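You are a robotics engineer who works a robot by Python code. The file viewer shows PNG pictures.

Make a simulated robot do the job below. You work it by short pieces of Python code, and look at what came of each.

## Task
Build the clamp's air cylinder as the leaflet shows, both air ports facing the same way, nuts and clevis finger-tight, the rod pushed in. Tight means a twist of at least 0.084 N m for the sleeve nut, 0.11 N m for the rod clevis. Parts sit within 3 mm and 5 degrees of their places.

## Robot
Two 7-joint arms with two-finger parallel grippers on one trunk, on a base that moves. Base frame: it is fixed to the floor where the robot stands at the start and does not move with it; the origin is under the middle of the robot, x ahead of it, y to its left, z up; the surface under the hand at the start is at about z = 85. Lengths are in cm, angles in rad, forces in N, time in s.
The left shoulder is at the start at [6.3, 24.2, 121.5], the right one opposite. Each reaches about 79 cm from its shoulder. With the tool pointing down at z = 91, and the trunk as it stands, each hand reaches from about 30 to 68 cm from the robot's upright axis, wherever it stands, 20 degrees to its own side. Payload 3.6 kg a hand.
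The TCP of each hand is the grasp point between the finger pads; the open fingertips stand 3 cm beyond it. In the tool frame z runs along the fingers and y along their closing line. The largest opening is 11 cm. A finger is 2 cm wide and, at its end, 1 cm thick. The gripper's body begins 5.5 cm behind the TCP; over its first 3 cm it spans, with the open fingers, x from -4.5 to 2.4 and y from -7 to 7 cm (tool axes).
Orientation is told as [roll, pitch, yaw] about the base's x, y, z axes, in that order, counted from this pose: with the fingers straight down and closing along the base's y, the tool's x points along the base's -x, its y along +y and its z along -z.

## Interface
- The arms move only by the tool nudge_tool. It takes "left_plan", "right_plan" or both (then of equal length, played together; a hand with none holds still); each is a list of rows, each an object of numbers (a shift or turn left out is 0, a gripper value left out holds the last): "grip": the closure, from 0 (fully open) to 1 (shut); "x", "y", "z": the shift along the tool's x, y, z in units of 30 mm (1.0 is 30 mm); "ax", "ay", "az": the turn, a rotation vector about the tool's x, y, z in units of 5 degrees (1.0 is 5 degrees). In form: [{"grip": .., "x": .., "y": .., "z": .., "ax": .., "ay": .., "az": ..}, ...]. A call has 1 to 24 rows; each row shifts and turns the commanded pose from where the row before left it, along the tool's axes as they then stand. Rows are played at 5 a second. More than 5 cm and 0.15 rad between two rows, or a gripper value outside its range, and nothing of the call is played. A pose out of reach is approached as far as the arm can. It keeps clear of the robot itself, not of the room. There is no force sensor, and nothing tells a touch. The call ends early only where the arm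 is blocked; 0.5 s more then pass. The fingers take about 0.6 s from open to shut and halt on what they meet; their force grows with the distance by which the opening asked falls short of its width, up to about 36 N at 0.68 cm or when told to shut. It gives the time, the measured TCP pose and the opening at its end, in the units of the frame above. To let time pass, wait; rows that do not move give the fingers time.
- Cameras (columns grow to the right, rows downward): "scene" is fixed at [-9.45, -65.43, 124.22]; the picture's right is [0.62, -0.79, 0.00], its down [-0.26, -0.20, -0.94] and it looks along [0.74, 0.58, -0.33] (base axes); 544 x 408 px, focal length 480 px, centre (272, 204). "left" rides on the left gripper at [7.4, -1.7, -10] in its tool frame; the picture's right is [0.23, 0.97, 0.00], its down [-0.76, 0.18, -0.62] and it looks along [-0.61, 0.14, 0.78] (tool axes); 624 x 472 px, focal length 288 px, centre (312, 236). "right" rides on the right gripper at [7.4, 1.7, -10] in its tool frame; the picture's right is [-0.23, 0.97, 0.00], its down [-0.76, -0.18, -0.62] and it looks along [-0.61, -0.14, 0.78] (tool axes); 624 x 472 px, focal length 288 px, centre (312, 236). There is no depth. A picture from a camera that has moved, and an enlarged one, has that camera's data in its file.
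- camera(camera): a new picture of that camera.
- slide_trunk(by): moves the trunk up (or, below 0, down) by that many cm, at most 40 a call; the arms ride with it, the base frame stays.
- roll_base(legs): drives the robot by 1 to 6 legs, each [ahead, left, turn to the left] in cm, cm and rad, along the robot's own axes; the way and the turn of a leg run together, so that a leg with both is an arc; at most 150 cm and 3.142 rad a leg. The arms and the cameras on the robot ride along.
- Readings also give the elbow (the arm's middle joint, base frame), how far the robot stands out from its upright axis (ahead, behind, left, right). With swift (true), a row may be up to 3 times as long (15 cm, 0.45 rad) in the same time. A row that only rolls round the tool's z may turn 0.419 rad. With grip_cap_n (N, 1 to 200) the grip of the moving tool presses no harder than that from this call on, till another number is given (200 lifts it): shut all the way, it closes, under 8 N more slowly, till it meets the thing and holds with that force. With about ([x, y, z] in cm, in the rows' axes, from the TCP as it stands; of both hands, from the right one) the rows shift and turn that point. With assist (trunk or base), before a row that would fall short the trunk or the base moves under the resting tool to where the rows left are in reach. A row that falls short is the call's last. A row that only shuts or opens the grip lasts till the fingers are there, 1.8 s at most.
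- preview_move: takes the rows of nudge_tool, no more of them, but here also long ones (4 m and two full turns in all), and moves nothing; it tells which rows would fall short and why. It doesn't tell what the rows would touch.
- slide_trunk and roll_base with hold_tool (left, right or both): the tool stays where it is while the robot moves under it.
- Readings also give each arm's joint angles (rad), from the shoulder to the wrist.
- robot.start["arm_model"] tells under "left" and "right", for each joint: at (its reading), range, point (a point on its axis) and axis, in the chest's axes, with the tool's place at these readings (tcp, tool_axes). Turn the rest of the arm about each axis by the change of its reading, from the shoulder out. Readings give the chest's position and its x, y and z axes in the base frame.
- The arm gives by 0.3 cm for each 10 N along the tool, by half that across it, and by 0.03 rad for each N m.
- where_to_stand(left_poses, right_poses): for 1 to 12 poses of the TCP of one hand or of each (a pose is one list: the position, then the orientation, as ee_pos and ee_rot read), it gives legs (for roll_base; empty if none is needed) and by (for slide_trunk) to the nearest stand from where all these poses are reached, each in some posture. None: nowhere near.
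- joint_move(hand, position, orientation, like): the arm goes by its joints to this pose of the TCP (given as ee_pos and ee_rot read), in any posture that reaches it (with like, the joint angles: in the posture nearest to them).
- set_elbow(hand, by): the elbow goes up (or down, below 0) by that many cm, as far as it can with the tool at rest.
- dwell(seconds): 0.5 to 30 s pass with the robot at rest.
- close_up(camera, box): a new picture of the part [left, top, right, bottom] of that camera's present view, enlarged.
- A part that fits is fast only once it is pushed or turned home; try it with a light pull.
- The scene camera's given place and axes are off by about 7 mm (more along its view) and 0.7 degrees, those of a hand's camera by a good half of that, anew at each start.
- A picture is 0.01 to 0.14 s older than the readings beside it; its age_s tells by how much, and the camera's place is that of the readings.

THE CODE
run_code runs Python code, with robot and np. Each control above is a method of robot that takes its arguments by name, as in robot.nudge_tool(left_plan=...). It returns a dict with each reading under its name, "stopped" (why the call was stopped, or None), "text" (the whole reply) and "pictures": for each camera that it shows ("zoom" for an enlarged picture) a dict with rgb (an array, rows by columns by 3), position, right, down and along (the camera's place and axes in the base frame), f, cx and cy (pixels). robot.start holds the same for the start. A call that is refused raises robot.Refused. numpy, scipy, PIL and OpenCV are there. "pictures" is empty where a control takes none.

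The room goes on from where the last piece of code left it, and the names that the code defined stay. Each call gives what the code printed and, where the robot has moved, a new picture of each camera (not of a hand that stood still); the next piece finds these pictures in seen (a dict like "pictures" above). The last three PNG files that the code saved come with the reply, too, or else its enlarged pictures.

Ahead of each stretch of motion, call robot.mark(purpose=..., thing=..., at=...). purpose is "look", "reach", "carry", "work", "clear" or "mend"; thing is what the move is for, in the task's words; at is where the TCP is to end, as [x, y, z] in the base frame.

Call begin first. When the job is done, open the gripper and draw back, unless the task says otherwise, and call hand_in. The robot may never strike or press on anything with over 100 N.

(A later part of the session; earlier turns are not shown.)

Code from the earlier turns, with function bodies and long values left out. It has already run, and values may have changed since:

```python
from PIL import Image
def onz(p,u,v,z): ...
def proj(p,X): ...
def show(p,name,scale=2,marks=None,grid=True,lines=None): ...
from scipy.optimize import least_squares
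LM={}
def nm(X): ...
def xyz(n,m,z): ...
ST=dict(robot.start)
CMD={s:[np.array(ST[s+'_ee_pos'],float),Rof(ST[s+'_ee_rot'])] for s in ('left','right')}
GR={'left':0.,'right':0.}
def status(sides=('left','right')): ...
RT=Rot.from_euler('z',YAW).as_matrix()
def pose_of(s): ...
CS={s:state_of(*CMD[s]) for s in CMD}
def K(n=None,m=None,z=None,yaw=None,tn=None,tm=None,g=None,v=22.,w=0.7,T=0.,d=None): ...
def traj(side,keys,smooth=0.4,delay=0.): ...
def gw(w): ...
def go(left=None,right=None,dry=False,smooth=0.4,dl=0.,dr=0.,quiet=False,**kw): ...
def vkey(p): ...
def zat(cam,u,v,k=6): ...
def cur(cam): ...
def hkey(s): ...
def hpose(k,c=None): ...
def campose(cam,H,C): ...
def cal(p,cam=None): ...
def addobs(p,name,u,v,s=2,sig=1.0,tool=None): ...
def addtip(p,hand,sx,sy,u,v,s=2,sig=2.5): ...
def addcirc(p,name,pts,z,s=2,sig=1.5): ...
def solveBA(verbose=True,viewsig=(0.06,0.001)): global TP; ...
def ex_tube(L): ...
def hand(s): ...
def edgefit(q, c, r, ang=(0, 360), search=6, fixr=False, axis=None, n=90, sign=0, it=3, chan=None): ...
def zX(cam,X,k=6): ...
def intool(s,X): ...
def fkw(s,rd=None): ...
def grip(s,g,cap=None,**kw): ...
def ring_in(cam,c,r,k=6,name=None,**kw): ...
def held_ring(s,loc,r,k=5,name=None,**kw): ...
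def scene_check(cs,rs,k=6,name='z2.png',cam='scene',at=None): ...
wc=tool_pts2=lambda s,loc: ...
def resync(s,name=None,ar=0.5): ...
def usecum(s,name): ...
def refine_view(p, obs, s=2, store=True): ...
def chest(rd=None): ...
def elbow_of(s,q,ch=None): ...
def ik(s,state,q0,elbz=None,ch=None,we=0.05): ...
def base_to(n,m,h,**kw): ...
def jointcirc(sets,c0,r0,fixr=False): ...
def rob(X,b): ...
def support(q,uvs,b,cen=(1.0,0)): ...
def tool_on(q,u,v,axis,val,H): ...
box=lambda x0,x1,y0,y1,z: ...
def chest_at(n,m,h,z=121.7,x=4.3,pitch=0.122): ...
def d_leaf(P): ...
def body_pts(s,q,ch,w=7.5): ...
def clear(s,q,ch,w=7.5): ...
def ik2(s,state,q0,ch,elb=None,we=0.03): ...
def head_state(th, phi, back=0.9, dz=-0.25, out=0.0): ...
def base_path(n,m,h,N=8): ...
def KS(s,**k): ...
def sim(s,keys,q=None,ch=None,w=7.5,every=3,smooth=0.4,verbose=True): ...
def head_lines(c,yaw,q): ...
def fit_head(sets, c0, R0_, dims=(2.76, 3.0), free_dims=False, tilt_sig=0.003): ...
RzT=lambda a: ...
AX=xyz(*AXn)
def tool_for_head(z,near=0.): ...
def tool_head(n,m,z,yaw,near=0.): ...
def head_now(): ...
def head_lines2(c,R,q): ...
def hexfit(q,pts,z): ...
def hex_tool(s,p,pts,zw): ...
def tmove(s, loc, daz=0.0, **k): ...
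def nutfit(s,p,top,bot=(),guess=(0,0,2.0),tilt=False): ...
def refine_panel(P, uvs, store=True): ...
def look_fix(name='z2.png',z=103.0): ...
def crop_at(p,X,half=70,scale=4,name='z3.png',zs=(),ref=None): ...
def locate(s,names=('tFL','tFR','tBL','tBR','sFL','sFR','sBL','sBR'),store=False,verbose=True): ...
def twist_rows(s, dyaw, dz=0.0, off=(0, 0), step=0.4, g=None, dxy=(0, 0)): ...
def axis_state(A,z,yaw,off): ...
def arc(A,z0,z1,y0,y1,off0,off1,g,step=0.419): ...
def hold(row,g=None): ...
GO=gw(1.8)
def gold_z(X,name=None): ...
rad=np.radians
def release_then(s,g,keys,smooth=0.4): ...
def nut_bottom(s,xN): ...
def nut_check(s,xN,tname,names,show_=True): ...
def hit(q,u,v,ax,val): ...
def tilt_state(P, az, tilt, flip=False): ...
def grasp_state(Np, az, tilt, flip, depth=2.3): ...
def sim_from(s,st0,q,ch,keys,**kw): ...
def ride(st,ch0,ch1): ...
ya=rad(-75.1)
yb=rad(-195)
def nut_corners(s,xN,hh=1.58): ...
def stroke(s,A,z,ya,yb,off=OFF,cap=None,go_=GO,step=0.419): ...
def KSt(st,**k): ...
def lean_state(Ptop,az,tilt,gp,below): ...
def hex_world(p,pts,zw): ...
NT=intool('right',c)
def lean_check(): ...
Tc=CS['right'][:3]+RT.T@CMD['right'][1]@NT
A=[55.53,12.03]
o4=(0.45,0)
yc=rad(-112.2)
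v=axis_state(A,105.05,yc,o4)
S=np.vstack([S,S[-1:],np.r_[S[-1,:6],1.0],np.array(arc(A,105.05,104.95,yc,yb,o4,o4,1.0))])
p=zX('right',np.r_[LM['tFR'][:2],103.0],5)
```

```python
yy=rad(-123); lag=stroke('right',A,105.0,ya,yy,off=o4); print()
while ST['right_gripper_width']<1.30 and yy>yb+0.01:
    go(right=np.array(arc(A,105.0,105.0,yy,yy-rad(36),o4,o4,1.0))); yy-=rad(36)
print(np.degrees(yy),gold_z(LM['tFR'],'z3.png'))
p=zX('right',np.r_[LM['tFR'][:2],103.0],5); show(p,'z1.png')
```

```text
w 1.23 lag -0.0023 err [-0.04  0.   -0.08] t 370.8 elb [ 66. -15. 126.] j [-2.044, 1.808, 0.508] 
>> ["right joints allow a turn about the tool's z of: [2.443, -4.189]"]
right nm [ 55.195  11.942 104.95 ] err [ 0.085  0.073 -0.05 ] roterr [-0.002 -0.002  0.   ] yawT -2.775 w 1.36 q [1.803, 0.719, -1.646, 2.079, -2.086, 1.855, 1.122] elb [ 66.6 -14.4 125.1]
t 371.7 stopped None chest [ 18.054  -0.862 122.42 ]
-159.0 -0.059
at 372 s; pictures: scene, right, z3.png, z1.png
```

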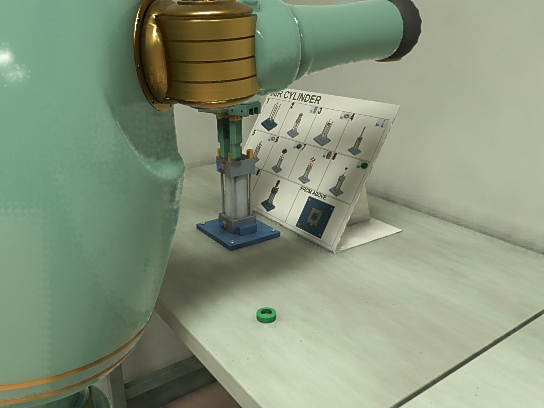

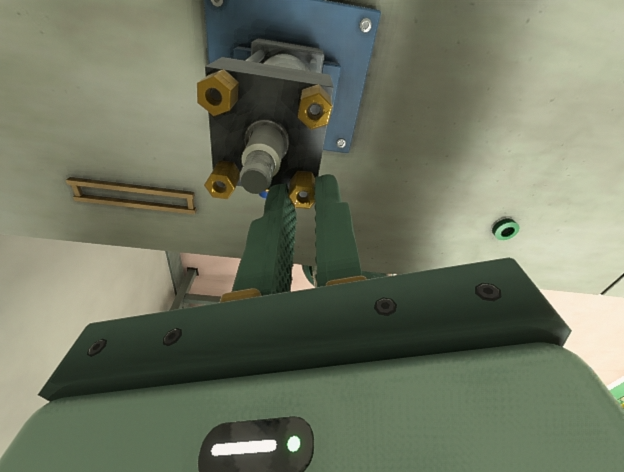

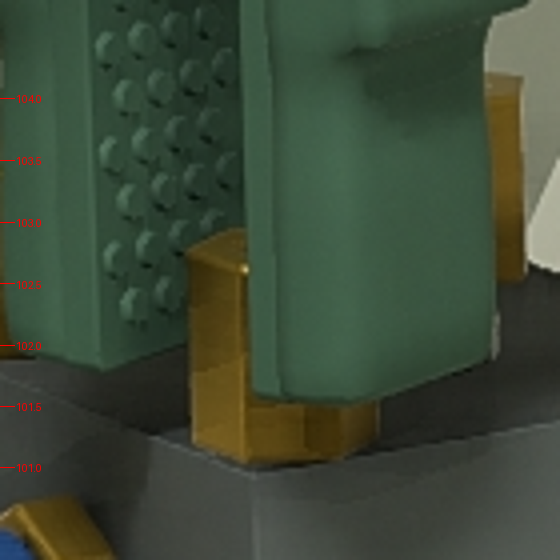

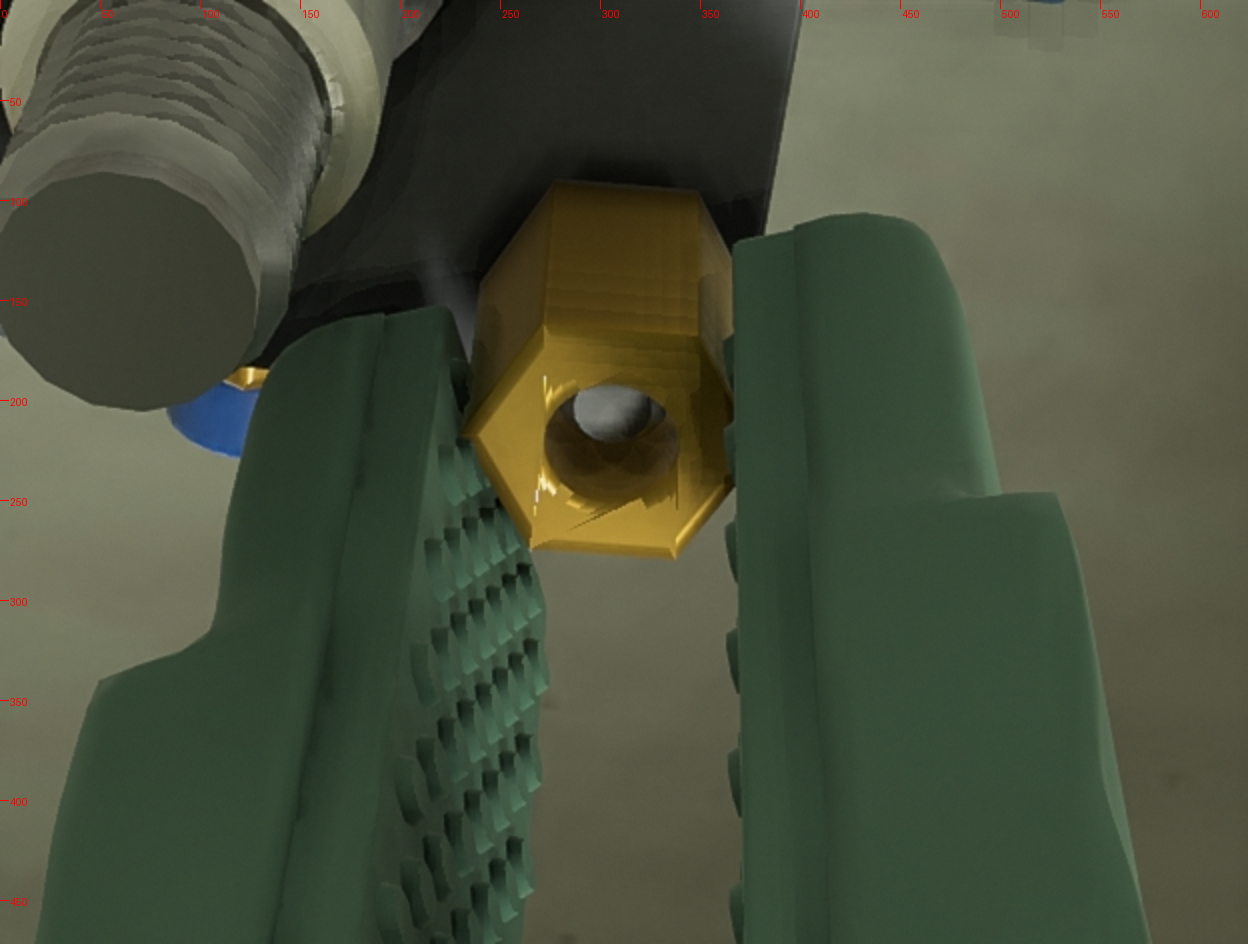

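```python
robot.mark(purpose='clear',thing='sleeve nut',at=list(xyz(54.5,10.5,111)))
go(right=release_then('right',gw(2.0),[K(z=109.5,v=14),K(54.5,10.5,111,yaw=rad(-135),g=gw(4.5))]))
p2=look_fix('z2.png',101.0)
robot.mark(purpose='reach',thing='green wiper ring',at=list(xyz(44.05,-15.3,88.3)))
r=base_to(11.16,2.17,0.106); status()
```

```text
>> ["right joints allow a turn about the tool's z of: [2.793, -3.665]"]
right nm [ 54.44   10.518 110.83 ] err [-0.06   0.018 -0.17 ] roterr [0.001 0.    0.   ] yawT -2.356 w 4.52 q [1.962, 0.745, -1.623, 2.105, -1.955, 1.93, 0.667] elb [ 65.9 -16.  128.8]
t 374.3 stopped None chest [ 18.041  -0.855 122.41 ]
base [11.023  2.119  0.   ] 0.1169347702891152 None [49.7, 31.4, 45.8, 49.4]
left nm [ 53.1    19.905 112.91 ] err [ 0.04   0.035 -0.009] roterr [-0.001 -0.    -0.   ] yawT -1.035 w 4.5 q [1.794, 0.593, -1.384, 1.876, 2.52, -2.222, 0.944] elb [ 39.9  45.  125.7]
right nm [ 52.059  -9.094 110.84 ] err [ 0.087 -0.051 -0.02 ] roterr [0.001 0.    0.   ] yawT 3.322 w 4.52 q [1.962, 0.744, -1.621, 2.103, -1.953, 1.932, 0.665] elb [ 46.5 -37.2 128.8]
t 376.5 stopped None chest [ 15.448   2.537 122.39 ]
at 377 s; pictures: scene, right, left, z2.png
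```

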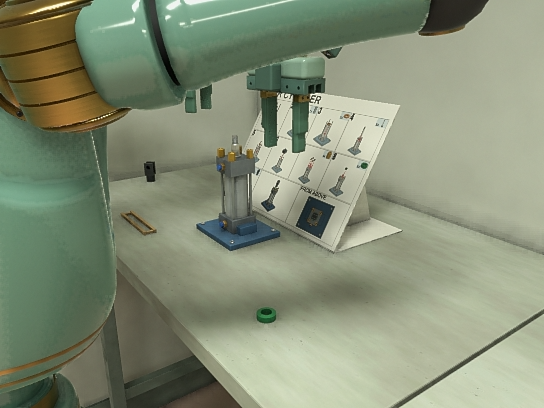

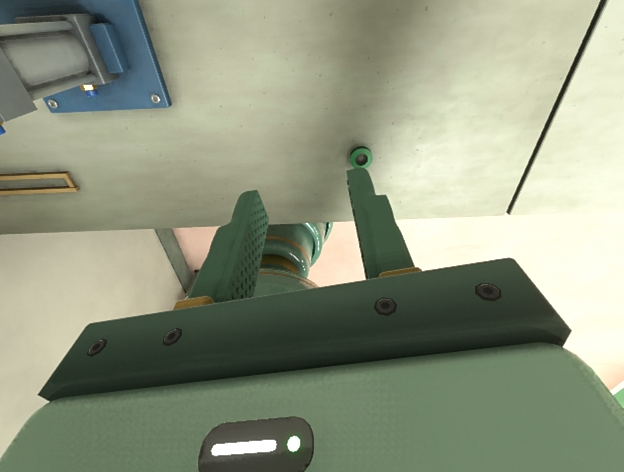

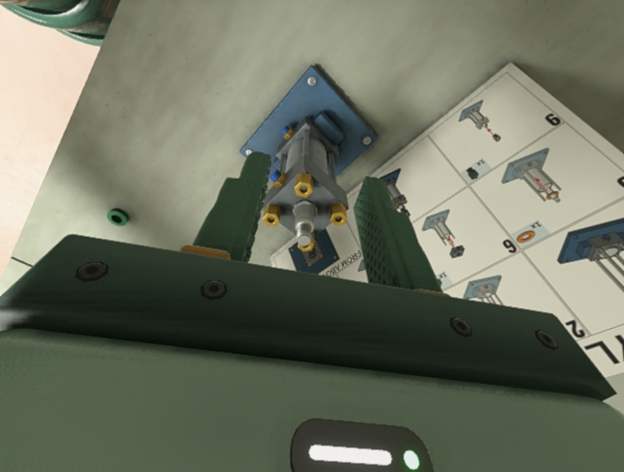

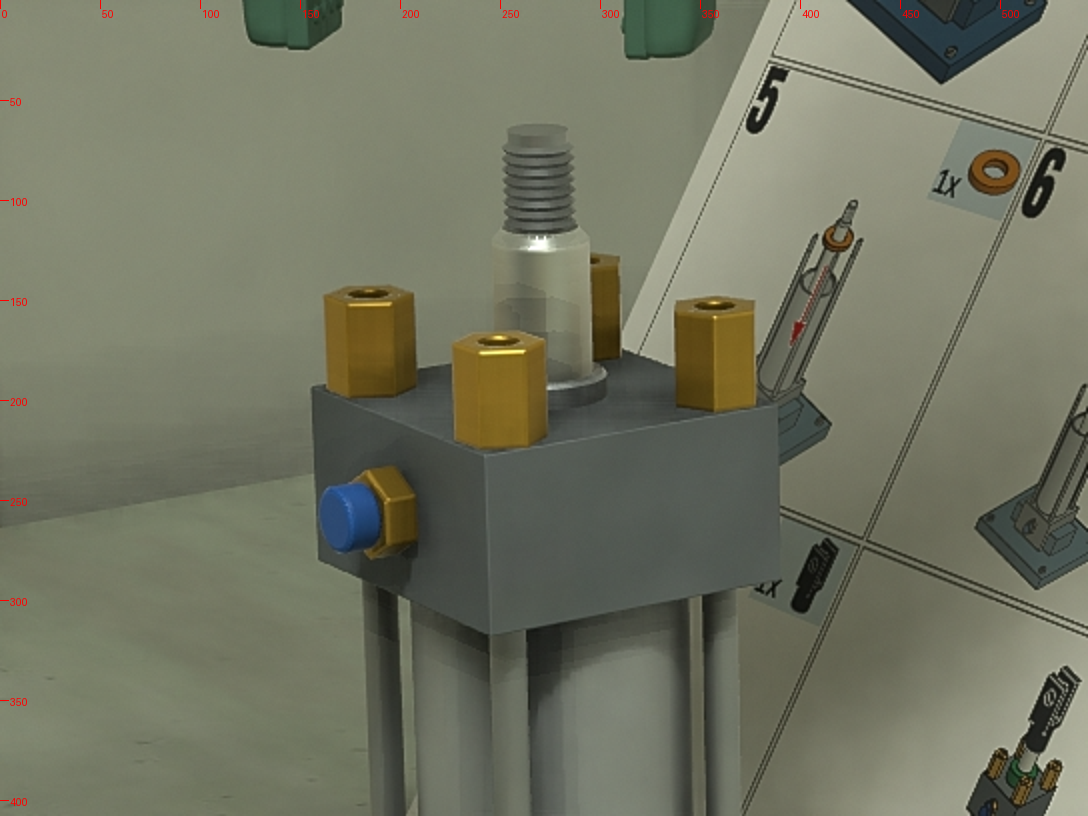

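```python
NMS=('nFL','nBR','nBL','nFR','sFL','sFR','sBL','sBR')
locate('left',names=NMS)
X=np.r_[AX[:2],105.55]; pl=zX('left',X,6); q=cal(pl); px=q['f']/np.linalg.norm(X-q['position'])
c,r_,e,sh=edgefit(q,X,0.5,search=0.12*px,n=60); print('rod top',nm(c),r_,e,sh)
show(pl,'z1.png',lines=[[proj(q,c+r_*np.array([np.cos(a),np.sin(a),0])) for a in np.linspace(0,2*np.pi,30)]])
qs=cal(p2); print('scene rod top',proj(qs,c)*2,[ (k,(proj(qs,LM[k])*2).round(0)) for k in ('nFL','nFR','nBR','nBL')])
pg=zX('scene',LM['G'],6); g1=crop_at(pg,LM['G'],half=70,scale=4,name='z2.png'); im1=Image.open('z2.png').copy()
pp=zat('scene',366,170,6); im2=Image.fromarray(pp['rgb']).resize((747,560),Image.BICUBIC)
W=Image.new('RGB',(1307,560)); W.paste(im1,(0,0)); W.paste(im2,(560,0)); W.save('z2.png')
pr=zX('right',LM['G'],6); show(pr,'z3.png')
```

```text
located on ['nFL', 'nBL', 'nFR', 'sFL', 'sBL'] corr [-0.015  0.005  0.08 ] max res 0.018000000000000002
rod top [ 57.616  13.966 105.55 ] 0.49883682590817885 0.3073514216779431 0.9666666666666667
scene rod top [542.373 134.041] [('nFL', array([369., 292.])), ('nFR', array([499., 339.])), ('nBR', array([714., 304.])), ('nBL', array([581., 259.]))]
at 377 s; pictures: z1.png, z2.png, z3.png
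```

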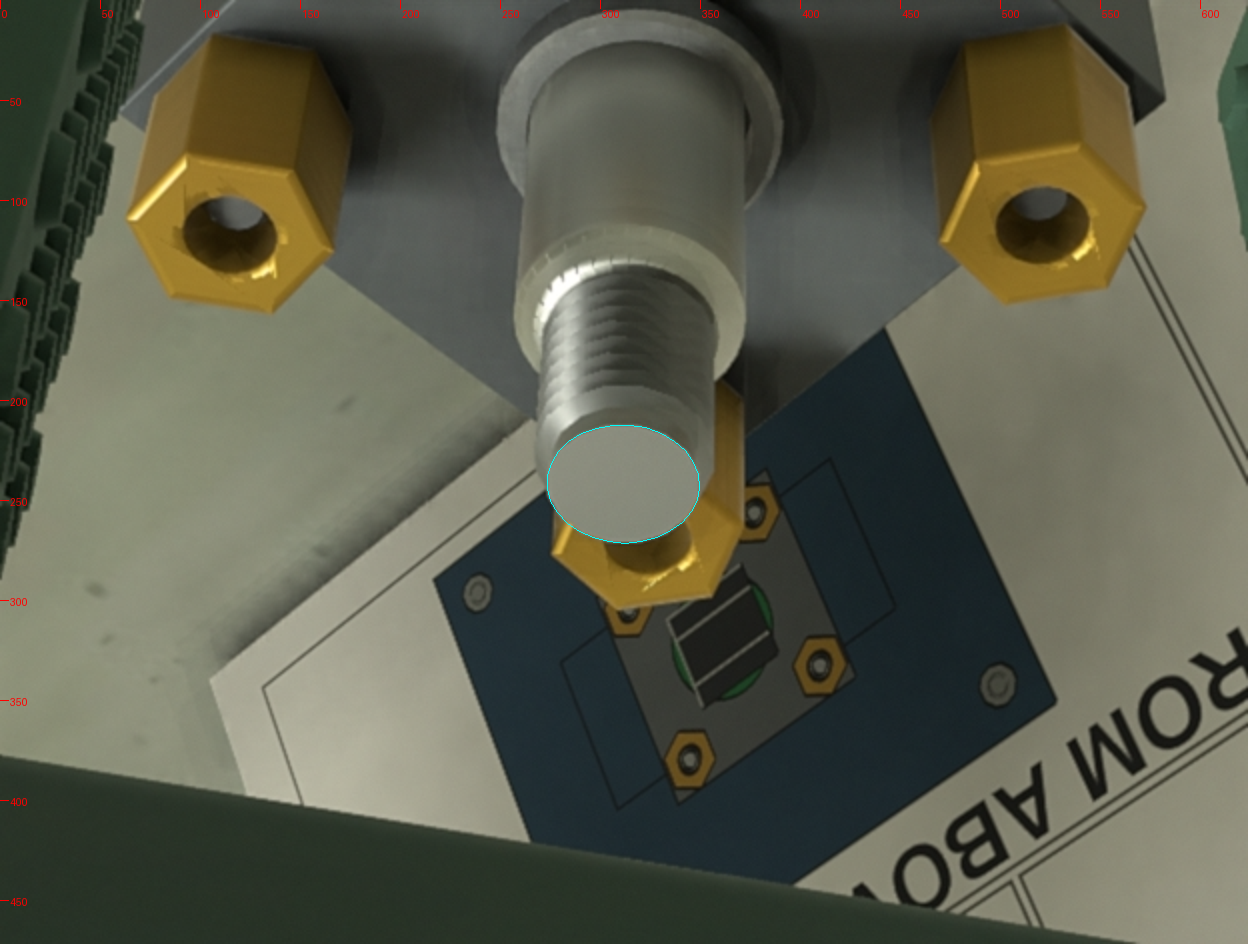

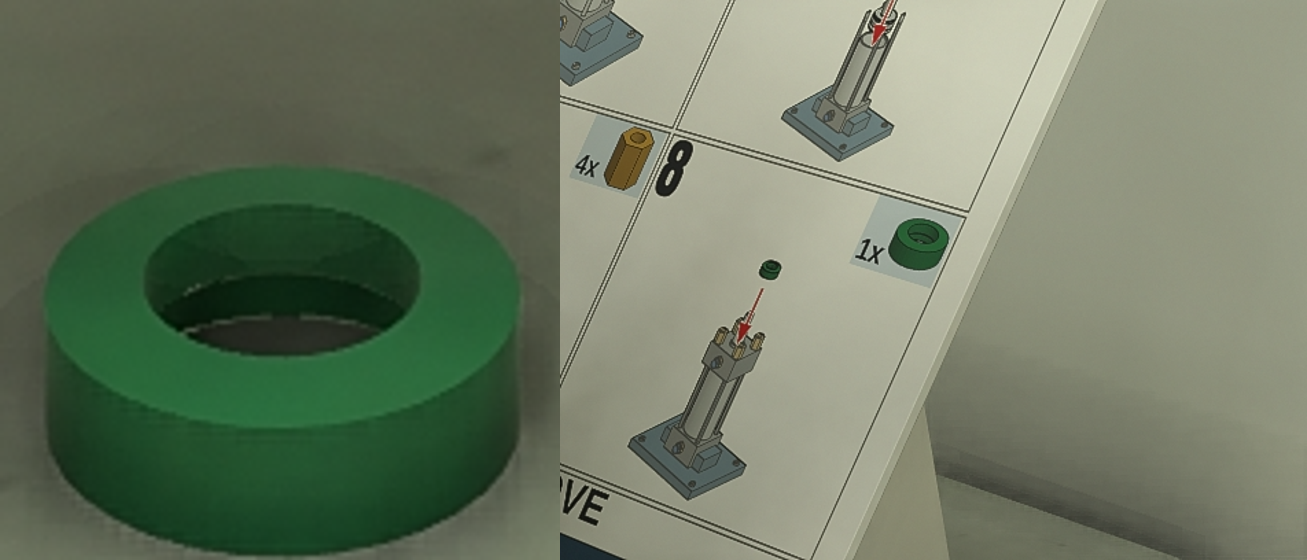

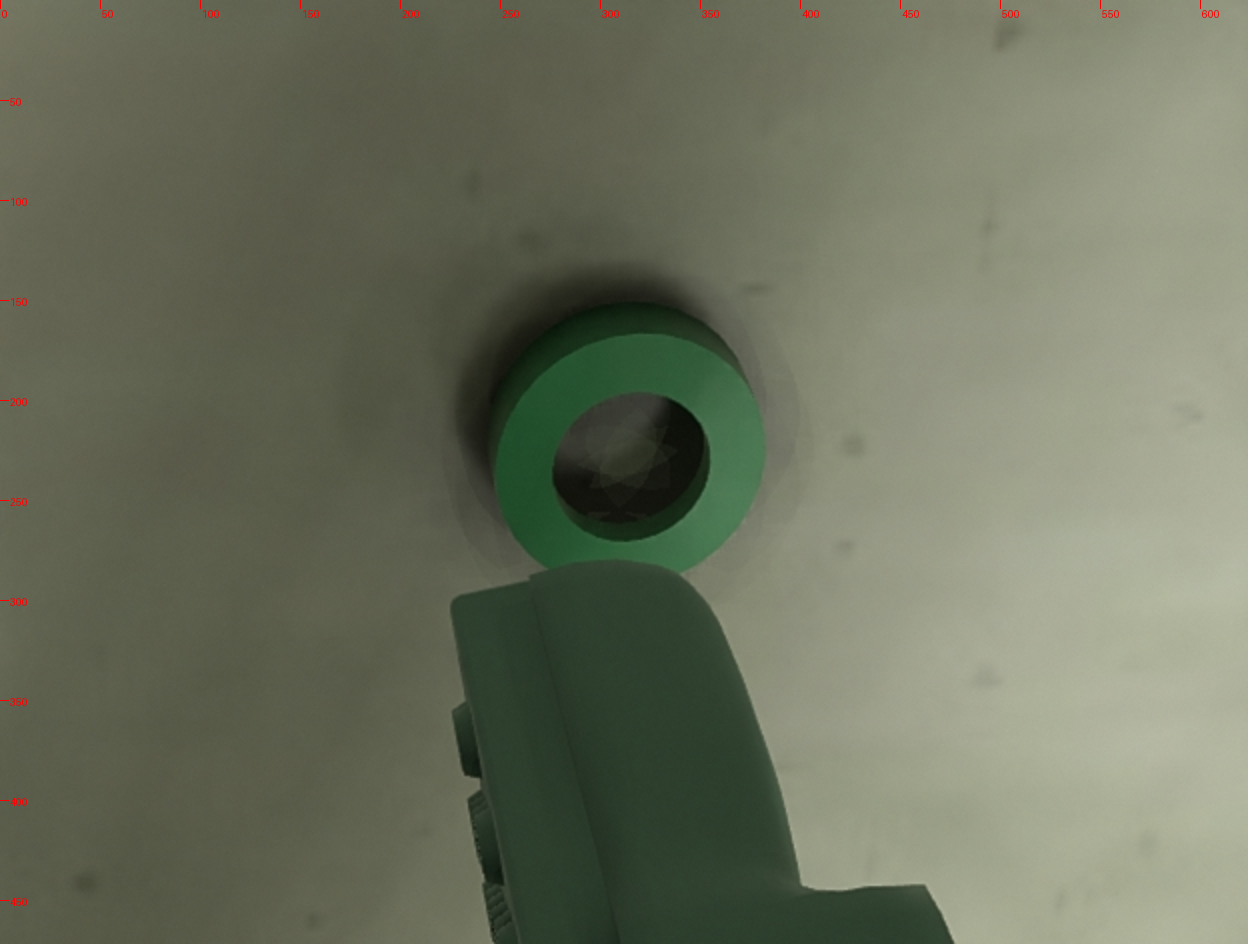

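```python
q=cal(pr); G=LM['G'].copy(); G[2]=85.92; px=q['f']/np.linalg.norm(G-q['position'])
c,r_,e,sh=edgefit(q,G,0.84,search=0.2*px,n=60); print(nm(c),r_,e,sh); Gn=nm(c)
ROD=np.array([57.565,14.02,105.62])
kR=[K(45.5,-14.5,98,yaw=rad(-105),tn=0,tm=0,g=gw(4.6)),K(Gn[0],Gn[1],92.5,yaw=rad(-90),v=14)]
kL=[K(54,40,108,yaw=rad(0),tn=0,tm=0,g=gw(4.2)),K(57,56.5,100,yaw=rad(40)),K(57.7,60.08,95.5,yaw=rad(46.7),v=14)]
sim('right',kR+[K(z=88.25)],w=4.6,every=4); sim('left',kL+[K(z=90.2)],w=4.2,every=3)
go(left=kL,right=kR,dry=True)
```

```text
[ 44.021 -15.409  85.92 ] 0.8433194149059169 0.07859109662596038 0.9333333333333333
[ 51.8  -9.2 110.5] 0.0 [ 1.96  0.75 -1.63  2.11 -1.96  1.92  0.64] [ 46.1 -37.6 128.6] {'leaf': (22.7, 'cam'), 'back': (38.3, 'cam'), 'side': (71.9, 'body')}
[ 49.  -11.5 105. ] 0.0 [ 1.89  0.85 -1.73  2.28 -2.03  1.78  0.28] [ 44.9 -40.1 126.4] {'leaf': (22.3, 'fing'), 'back': (41.9, 'cam'), 'side': (74.2, 'cam')}
[ 46. -14.  99.] 0.0 [ 1.83  0.94 -1.9   2.4  -2.16  1.63 -0.12] [ 43.4 -42.2 124.2] {'leaf': (21.6, 'fing'), 'back': (47.4, 'cam'), 'side': (73.8, 'cam')}
[ 44.  -15.4  89.3] 0.0 [ 1.64  0.92 -2.1   2.37 -2.43  1.43 -0.33] [ 43.5 -42.  119.8] {'leaf': (20.5, 'body'), 'back': (50.6, 'body'), 'side': (74.1, 'cam')}
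[ 44.  -15.4  88.2] 0.0 [ 1.61  0.91 -2.11  2.35 -2.45  1.41 -0.32] [ 43.6 -41.8 119.2] {'leaf': (20.0, 'body'), 'back': (50.6, 'body'), 'side': (74.1, 'cam')}
worst {'leaf': (20.0, 'body'), 'back': (38.3, 'cam'), 'side': (71.9, 'body'), 'table': (8.5, 'body'), 'ftab': (0.2, 'fing')}
[ 53.1  20.6 112.7] 0.0 [ 1.79  0.61 -1.39  1.88  2.51 -2.22  0.96] [ 39.5  45.4 125.5] {'leaf': (21.4, 'fing'), 'back': (41.1, 'body'), 'side': (18.4, 'upper')}
[ 53.4  27.9 111. ] 0.0 [ 1.78  0.81 -1.43  1.9   2.45 -2.17  1.12] [ 35.5  50.  124.7] {'leaf': (20.7, 'fing'), 'back': (41.5, 'body'), 'side': (13.8, 'upper')}
[ 53.8  35.9 109. ] 0.0 [ 1.75  0.99 -1.47  1.85  2.38 -2.12  1.27] [ 31.1  53.3 123.8] {'leaf': (20.2, 'fing'), 'back': (41.3, 'wrist'), 'side': (10.5, 'upper')}
[ 54.8  44.7 105.7] 0.0 [ 1.69  1.11 -1.49  1.69  2.26 -2.03  1.35] [ 28.   55.1 122.4] {'leaf': (18.2, 'fing'), 'back': (40.3, 'body'), 'side': (8.7, 'upper')}
[ 56.6  54.3 101. ] 0.0 [ 1.59  1.11 -1.5   1.36  2.13 -1.88  1.34] [ 27.7  55.2 120.8] {'leaf': (19.9, 'fing'), 'back': (38.3, 'body'), 'side': (8.4, 'body')}
[57.6 59.8 94.2] 0.0 [ 1.46  1.02 -1.5   1.03  2.04 -1.68  1.21] [ 29.8  53.9 118.1] {'leaf': (21.6, 'body'), 'back': (36.9, 'body'), 'side': (3.3, 'body')}
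[57.7 60.1 90.2] 0.0 [ 1.38  0.98 -1.5   0.95  2.   -1.58  1.13] [ 30.6  53.1 116.4] {'leaf': (20.6, 'body'), 'back': (36.8, 'body'), 'side': (3.0, 'body')}
worst {'leaf': (18.0, 'fing'), 'back': (36.8, 'body'), 'side': (3.0, 'body'), 'table': (10.5, 'body'), 'ftab': (2.2, 'fing')}
rows 17 every row is in reach
at 377 s; pictures: scene
```

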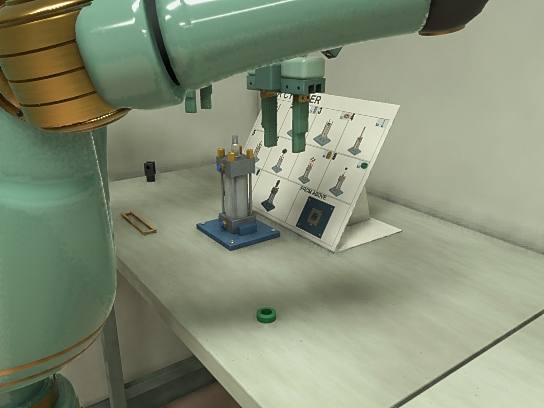

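```python
robot.mark(purpose='reach',thing='green wiper ring and rod clevis',at=list(xyz(Gn[0],Gn[1],88.25)))
go(left=kL,right=kR)
G=xyz(*Gn); pr=zX('right',G,4); q=cal(pr); px=q['f']/np.linalg.norm(G-q['position'])
c,r_,e,sh=edgefit(q,G,0.84,search=0.2*px,n=60); print(nm(c),r_,e,sh); c2,r2,e,sh=edgefit(q,c,1.45,search=0.1*px,n=60); print(nm(c2),r2,e,sh); Gn=nm(c)
show(pr,'z1.png',lines=[[proj(q,c+rr*np.array([np.cos(a),np.sin(a),0])) for a in np.linspace(0,2*np.pi,40)] for rr in (r_,r2)])
pc=zX('left',xyz(57.7,60.08,88.5),4); show(pc,'z2.png')
```

```text
>> ["left joints allow a turn about the tool's z of: [4.363, -1.745]", "right joints allow a turn about the tool's z of: [3.84, -2.967]"]
left nm [57.42 60.05 95.52] err [-0.28 -0.03  0.02] roterr [ 0.002  0.001 -0.005] yawT 0.81 w 4.19 q [1.487, 1.045, -1.48, 1.058, 2.056, -1.738, 1.241] elb [ 29.5  54.2 118.6]
right nm [ 43.912 -15.448  92.39 ] err [-0.109 -0.039 -0.11 ] roterr [ 0.002 -0.001 -0.   ] yawT -1.571 w 4.52 q [1.724, 0.956, -2.046, 2.436, -2.349, 1.508, -0.367] elb [ 43.2 -42.7 120.9]
t 380.4 stopped None chest [ 15.635   2.644 121.92 ]
[ 43.998 -15.413  85.92 ] 0.8471335840506633 0.055163356957750806 0.95
[ 44.009 -15.368  85.92 ] 1.4421869747919183 0.13999385720385568 0.9666666666666667
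at 380 s; pictures: scene, right, left, z1.png, z2.png
```

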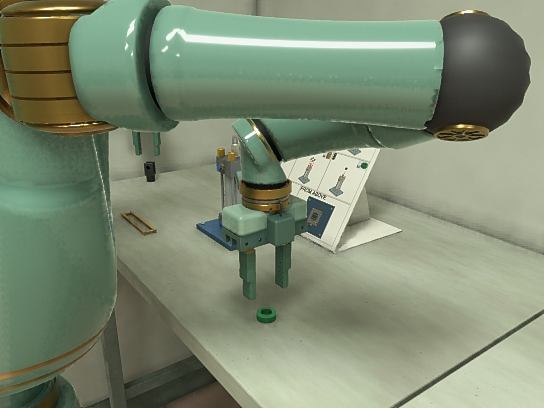

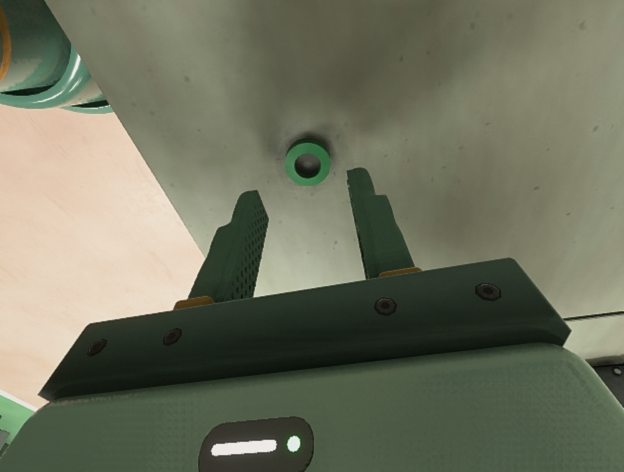

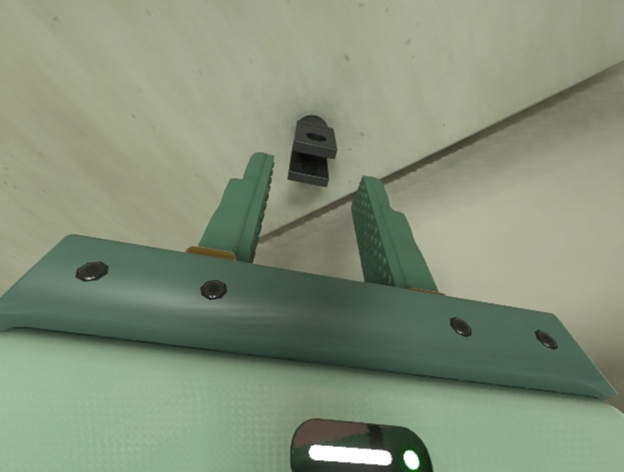

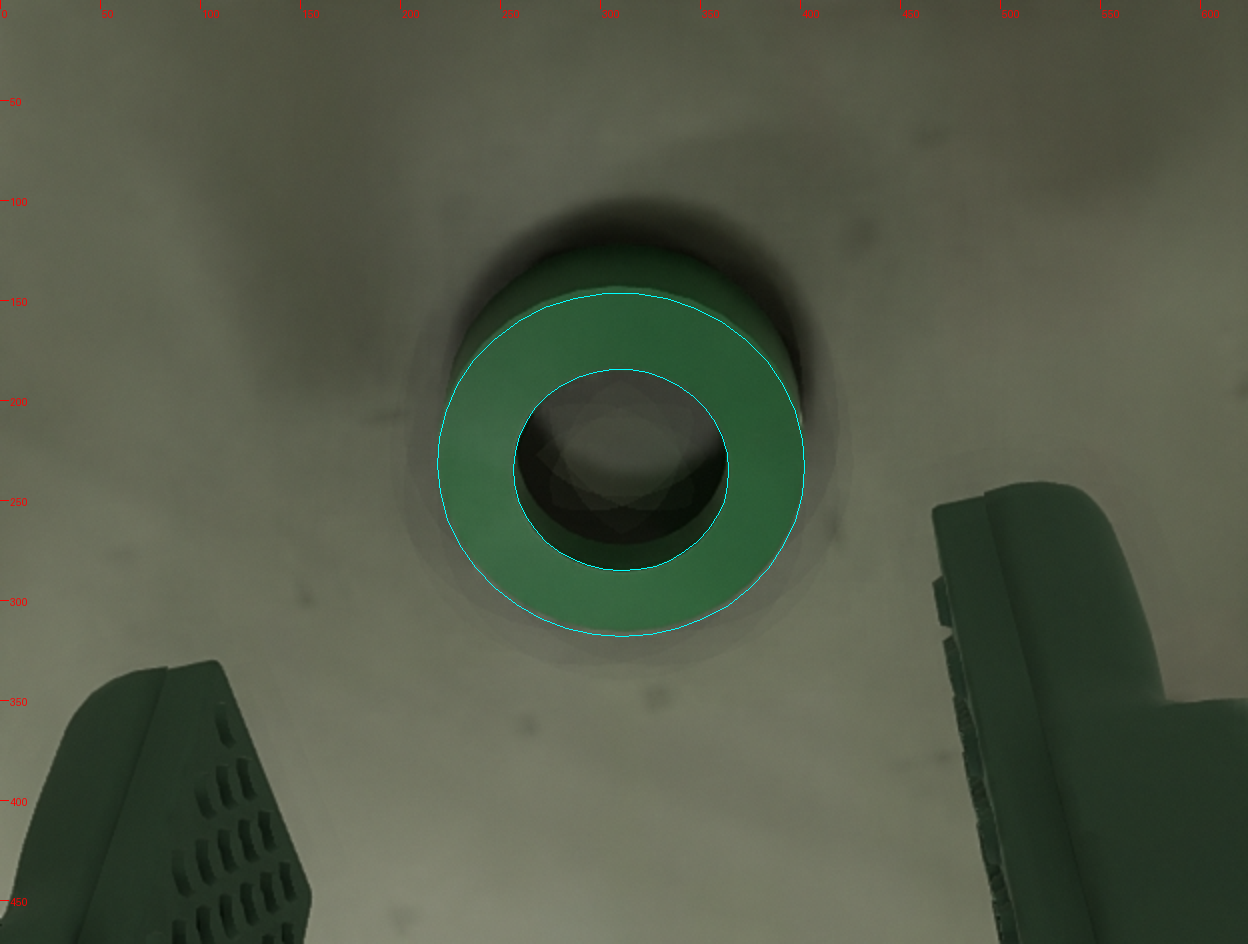

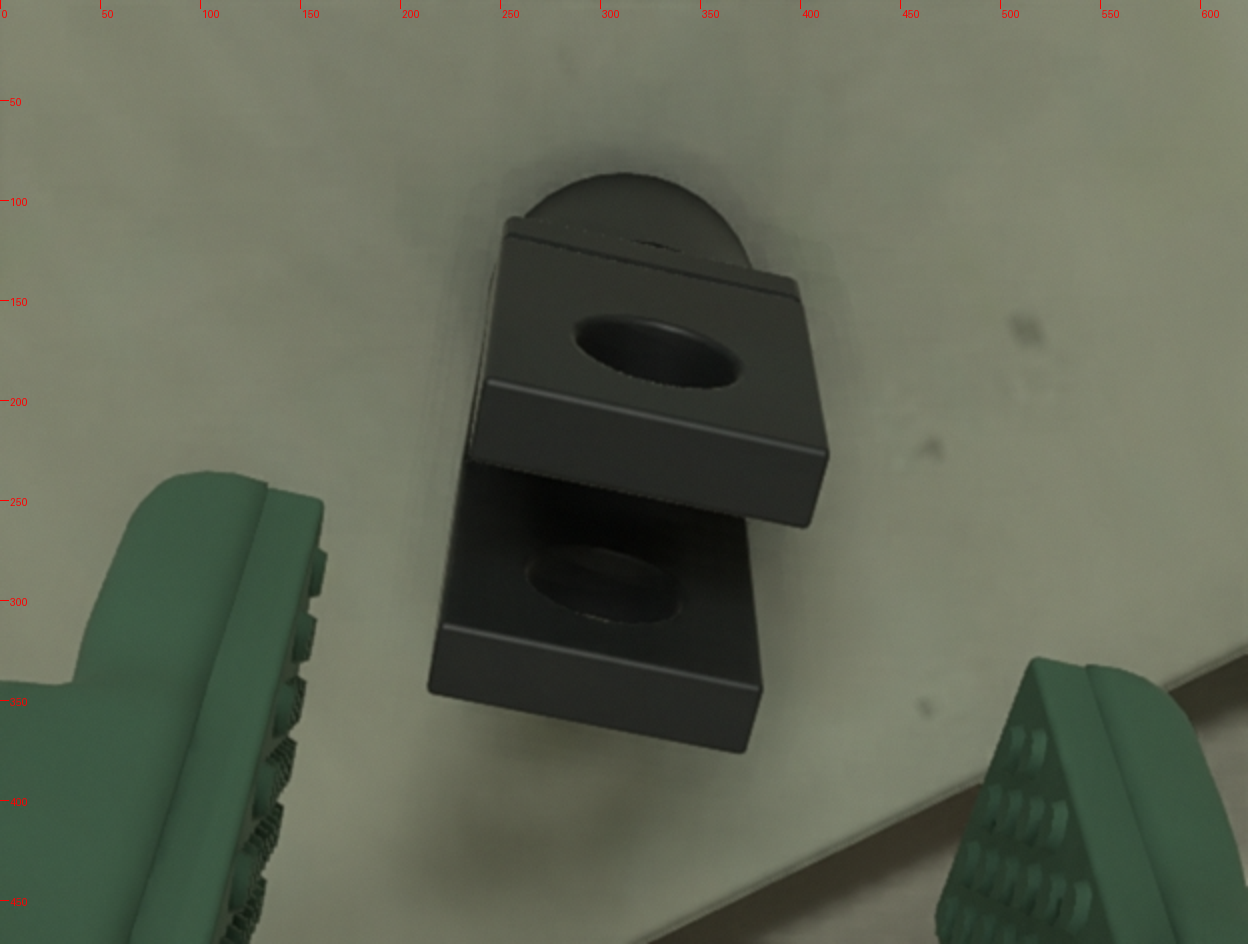

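```python
q=cal(pc)
def clev_pts(x):
    n,m,th,H,a,b,r,zb=x; u=np.array([np.cos(th),np.sin(th)]); v=np.array([-u[1],u[0]]); c=np.array([n,m])
    return [xyz(*(c+sa*a/2*u+sb*b/2*v),z) for sa,sb,z in ((-1,-1,85.02+H),(-1,1,85.02+H),(1,1,85.02+H),(1,-1,85.02+H),(-1,-1,zb),(-1,1,zb))]
obs=np.array([(486,378),(830,453),(747,756),(427,692),(506,215),(796,279)])/2
arcp=np.array([nm(onz(q,u/2,v/2,85.02)) for u,v in [(528,214),(570,184),(625,172),(690,190),(735,235),(751,266)]])
def f(x): return np.r_[(proj(q,np.array(clev_pts(x)))-obs).ravel()/1.0,(np.linalg.norm(arcp[:,:2]-x[:2],axis=1)-x[6])/0.012,(x[6]-1.19)/0.02]
sol=least_squares(f,[57.7,60.08,rad(46.7),5.4,2.3,2.2,1.2,86.8]); CL=sol.x; print(CL.round(3),np.degrees(CL[2]),sol.fun.round(1))
print(nm(hand('left')[0]-CMD['left'][0]), nm(hand('right')[0]-CMD['right'][0]))
```

```text
[57.692 60.045  0.826  5.423  2.357  2.369  1.183 86.9  ] 47.329063299357635 [-0.7  0.6 -0.1 -0.2 -1.  -0.8  0.5  0.5  0.4 -0.4  1.7  0.1 -0.6 -0.1  0.5  0.4 -0.6  0.3 -0.4]
[-0.179  0.009  0.085] [-0.1   -0.015  0.034]
at 380 s; pictures: none, as the robot has not moved
```

```python
SR=traj('right',[K(Gn[0]+0.05,Gn[1],90.5,v=10,g=gw(4.2)),K(z=88.27,v=8)]); SL=traj('left',[K(CL[0]+0.05,CL[1],93.5,yaw=CL[2],v=10,g=gw(3.8)),K(z=90.2,v=10)])
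go(left=SL,right=SR)
G=xyz(*Gn); pr=zX('right',G,4); q=cal(pr); px=q['f']/np.linalg.norm(G-q['position'])
c,r_,e,sh=edgefit(q,G,0.84,search=0.2*px,n=60); print('ring in tool',intool('right',c),r_,sh)
print('clevis top in tool',intool('left',xyz(CL[0],CL[1],90.44)))
show(pr,'z1.png'); pc=zX('left',xyz(57.7,60.05,89.0),3); show(pc,'z2.png',marks=proj(cal(pc),np.array(clev_pts(CL))))
```

```text
>> ["left joints allow a turn about the tool's z of: [4.189, -1.92]", "right joints allow a turn about the tool's z of: [3.84, -2.967]"]
left nm [57.84  59.935 90.41 ] err [ 0.098 -0.11   0.21 ] roterr [ 0.003  0.003 -0.002] yawT 0.824 w 3.81 q [1.382, 0.988, -1.473, 0.972, 1.997, -1.606, 1.166] elb [ 30.4  53.2 115.9]
right nm [ 44.059 -15.415  88.4  ] err [ 0.01  -0.003  0.13 ] roterr [0.002 0.004 0.001] yawT -1.57 w 4.76 q [1.614, 0.925, -2.084, 2.363, -2.443, 1.44, -0.333] elb [ 43.6 -41.9 118.7]
t 382.0 stopped None chest [ 15.644   2.647 121.92 ]
ring in tool [0.053 0.023 2.455] 0.8476051070738191 0.9
clevis top in tool [ 0.096  0.201 -0.087]
at 382 s; pictures: scene, right, left, z1.png, z2.png
```

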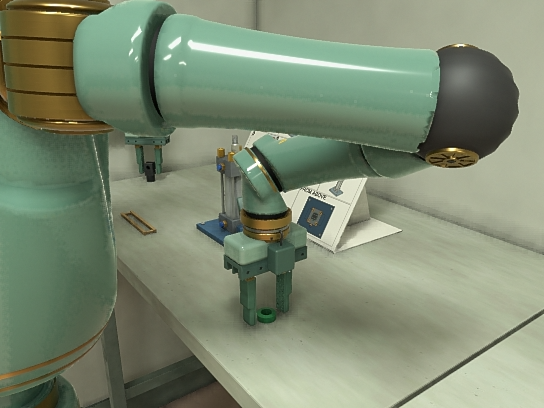

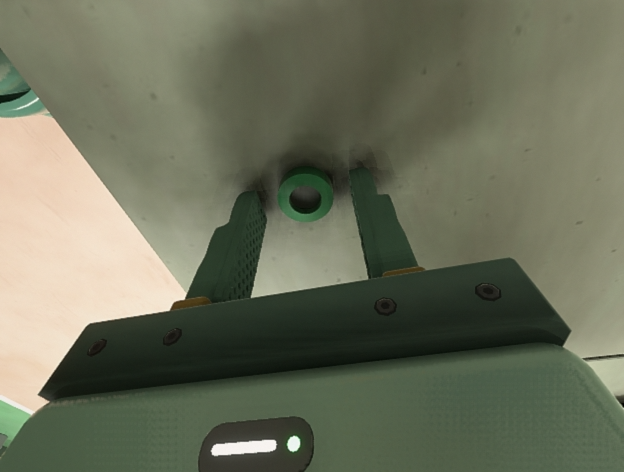

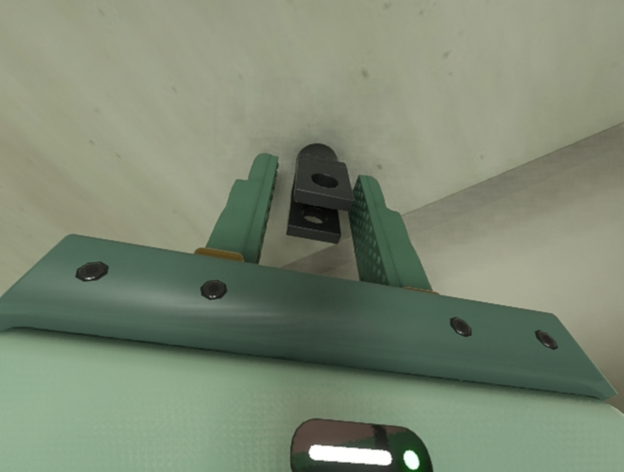

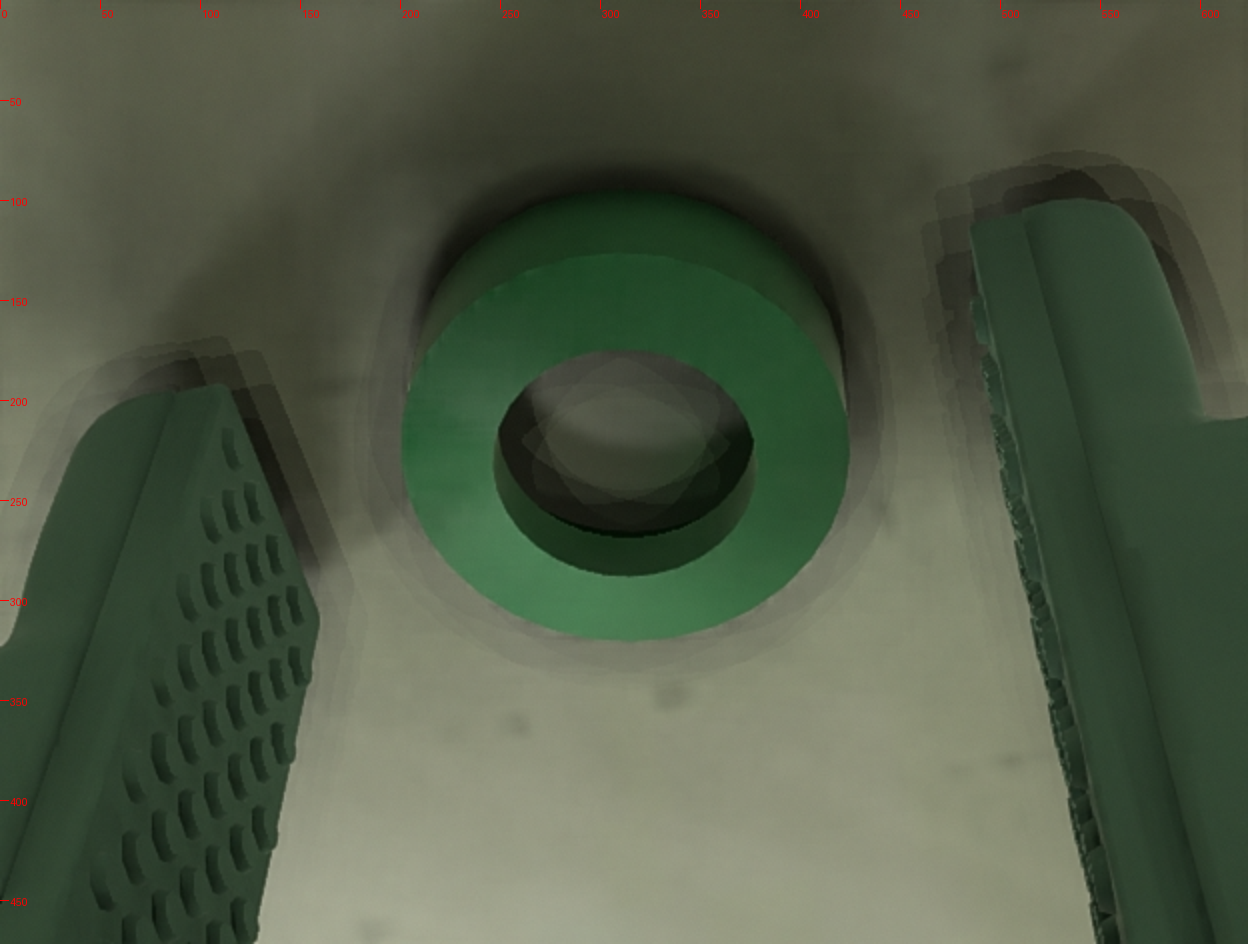

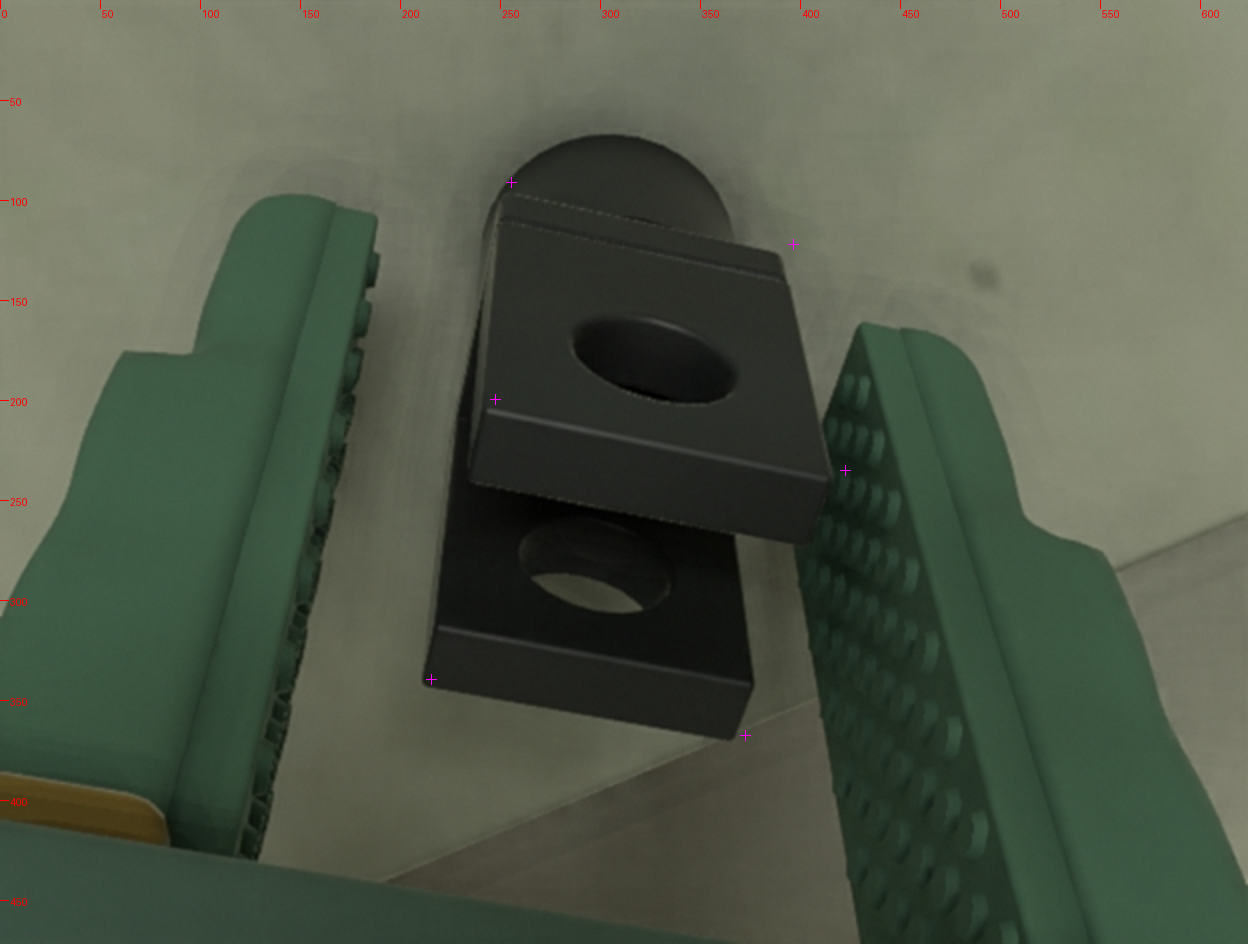

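```python
r1=np.r_[CS['right']+[0,0,-0.12,0,0,0],GR['right']]; l1=np.r_[CS['left']+[-0.06,0.06,0,0,0,0],GR['left']]
go(left=np.array([l1,np.r_[l1[:6],1.0]]),right=np.array([r1,np.r_[r1[:6],1.0]]),grip_cap_n=24)
G=xyz(*Gn); pr=zX('right',G,4); q=cal(pr); px=q['f']/np.linalg.norm(G-q['position'])
c,r_,e,sh=edgefit(q,G,0.845,search=0.2*px,n=60); RTOP=intool('right',c); print('ring in tool',RTOP,r_,sh)
show(pr,'z1.png'); pc=zX('left',xyz(57.7,60.05,89.0),3); show(pc,'z2.png')
```

```text
>> ["left joints allow a turn about the tool's z of: [4.189, -1.92]", "right joints allow a turn about the tool's z of: [3.84, -2.967]"]
left nm [57.779 60.105 90.19 ] err [ 0.098 -0.    -0.01 ] roterr [-0.006 -0.002 -0.004] yawT 0.822 w 2.39 q [1.377, 0.993, -1.47, 0.974, 1.998, -1.597, 1.157] elb [ 30.3  53.4 115.6]
right nm [ 43.997 -15.277  88.15 ] err [-0.051  0.136  0.   ] roterr [0.    0.005 0.001] yawT -1.57 w 2.84 q [1.611, 0.922, -2.084, 2.36, -2.445, 1.438, -0.332] elb [ 43.7 -42.  118.6]
t 383.6 stopped None chest [ 15.651   2.66  121.91 ]
ring in tool [-0.075 -0.021  2.341] 0.8535189634711847 0.85
at 384 s; pictures: scene, right, left, z1.png, z2.png
```

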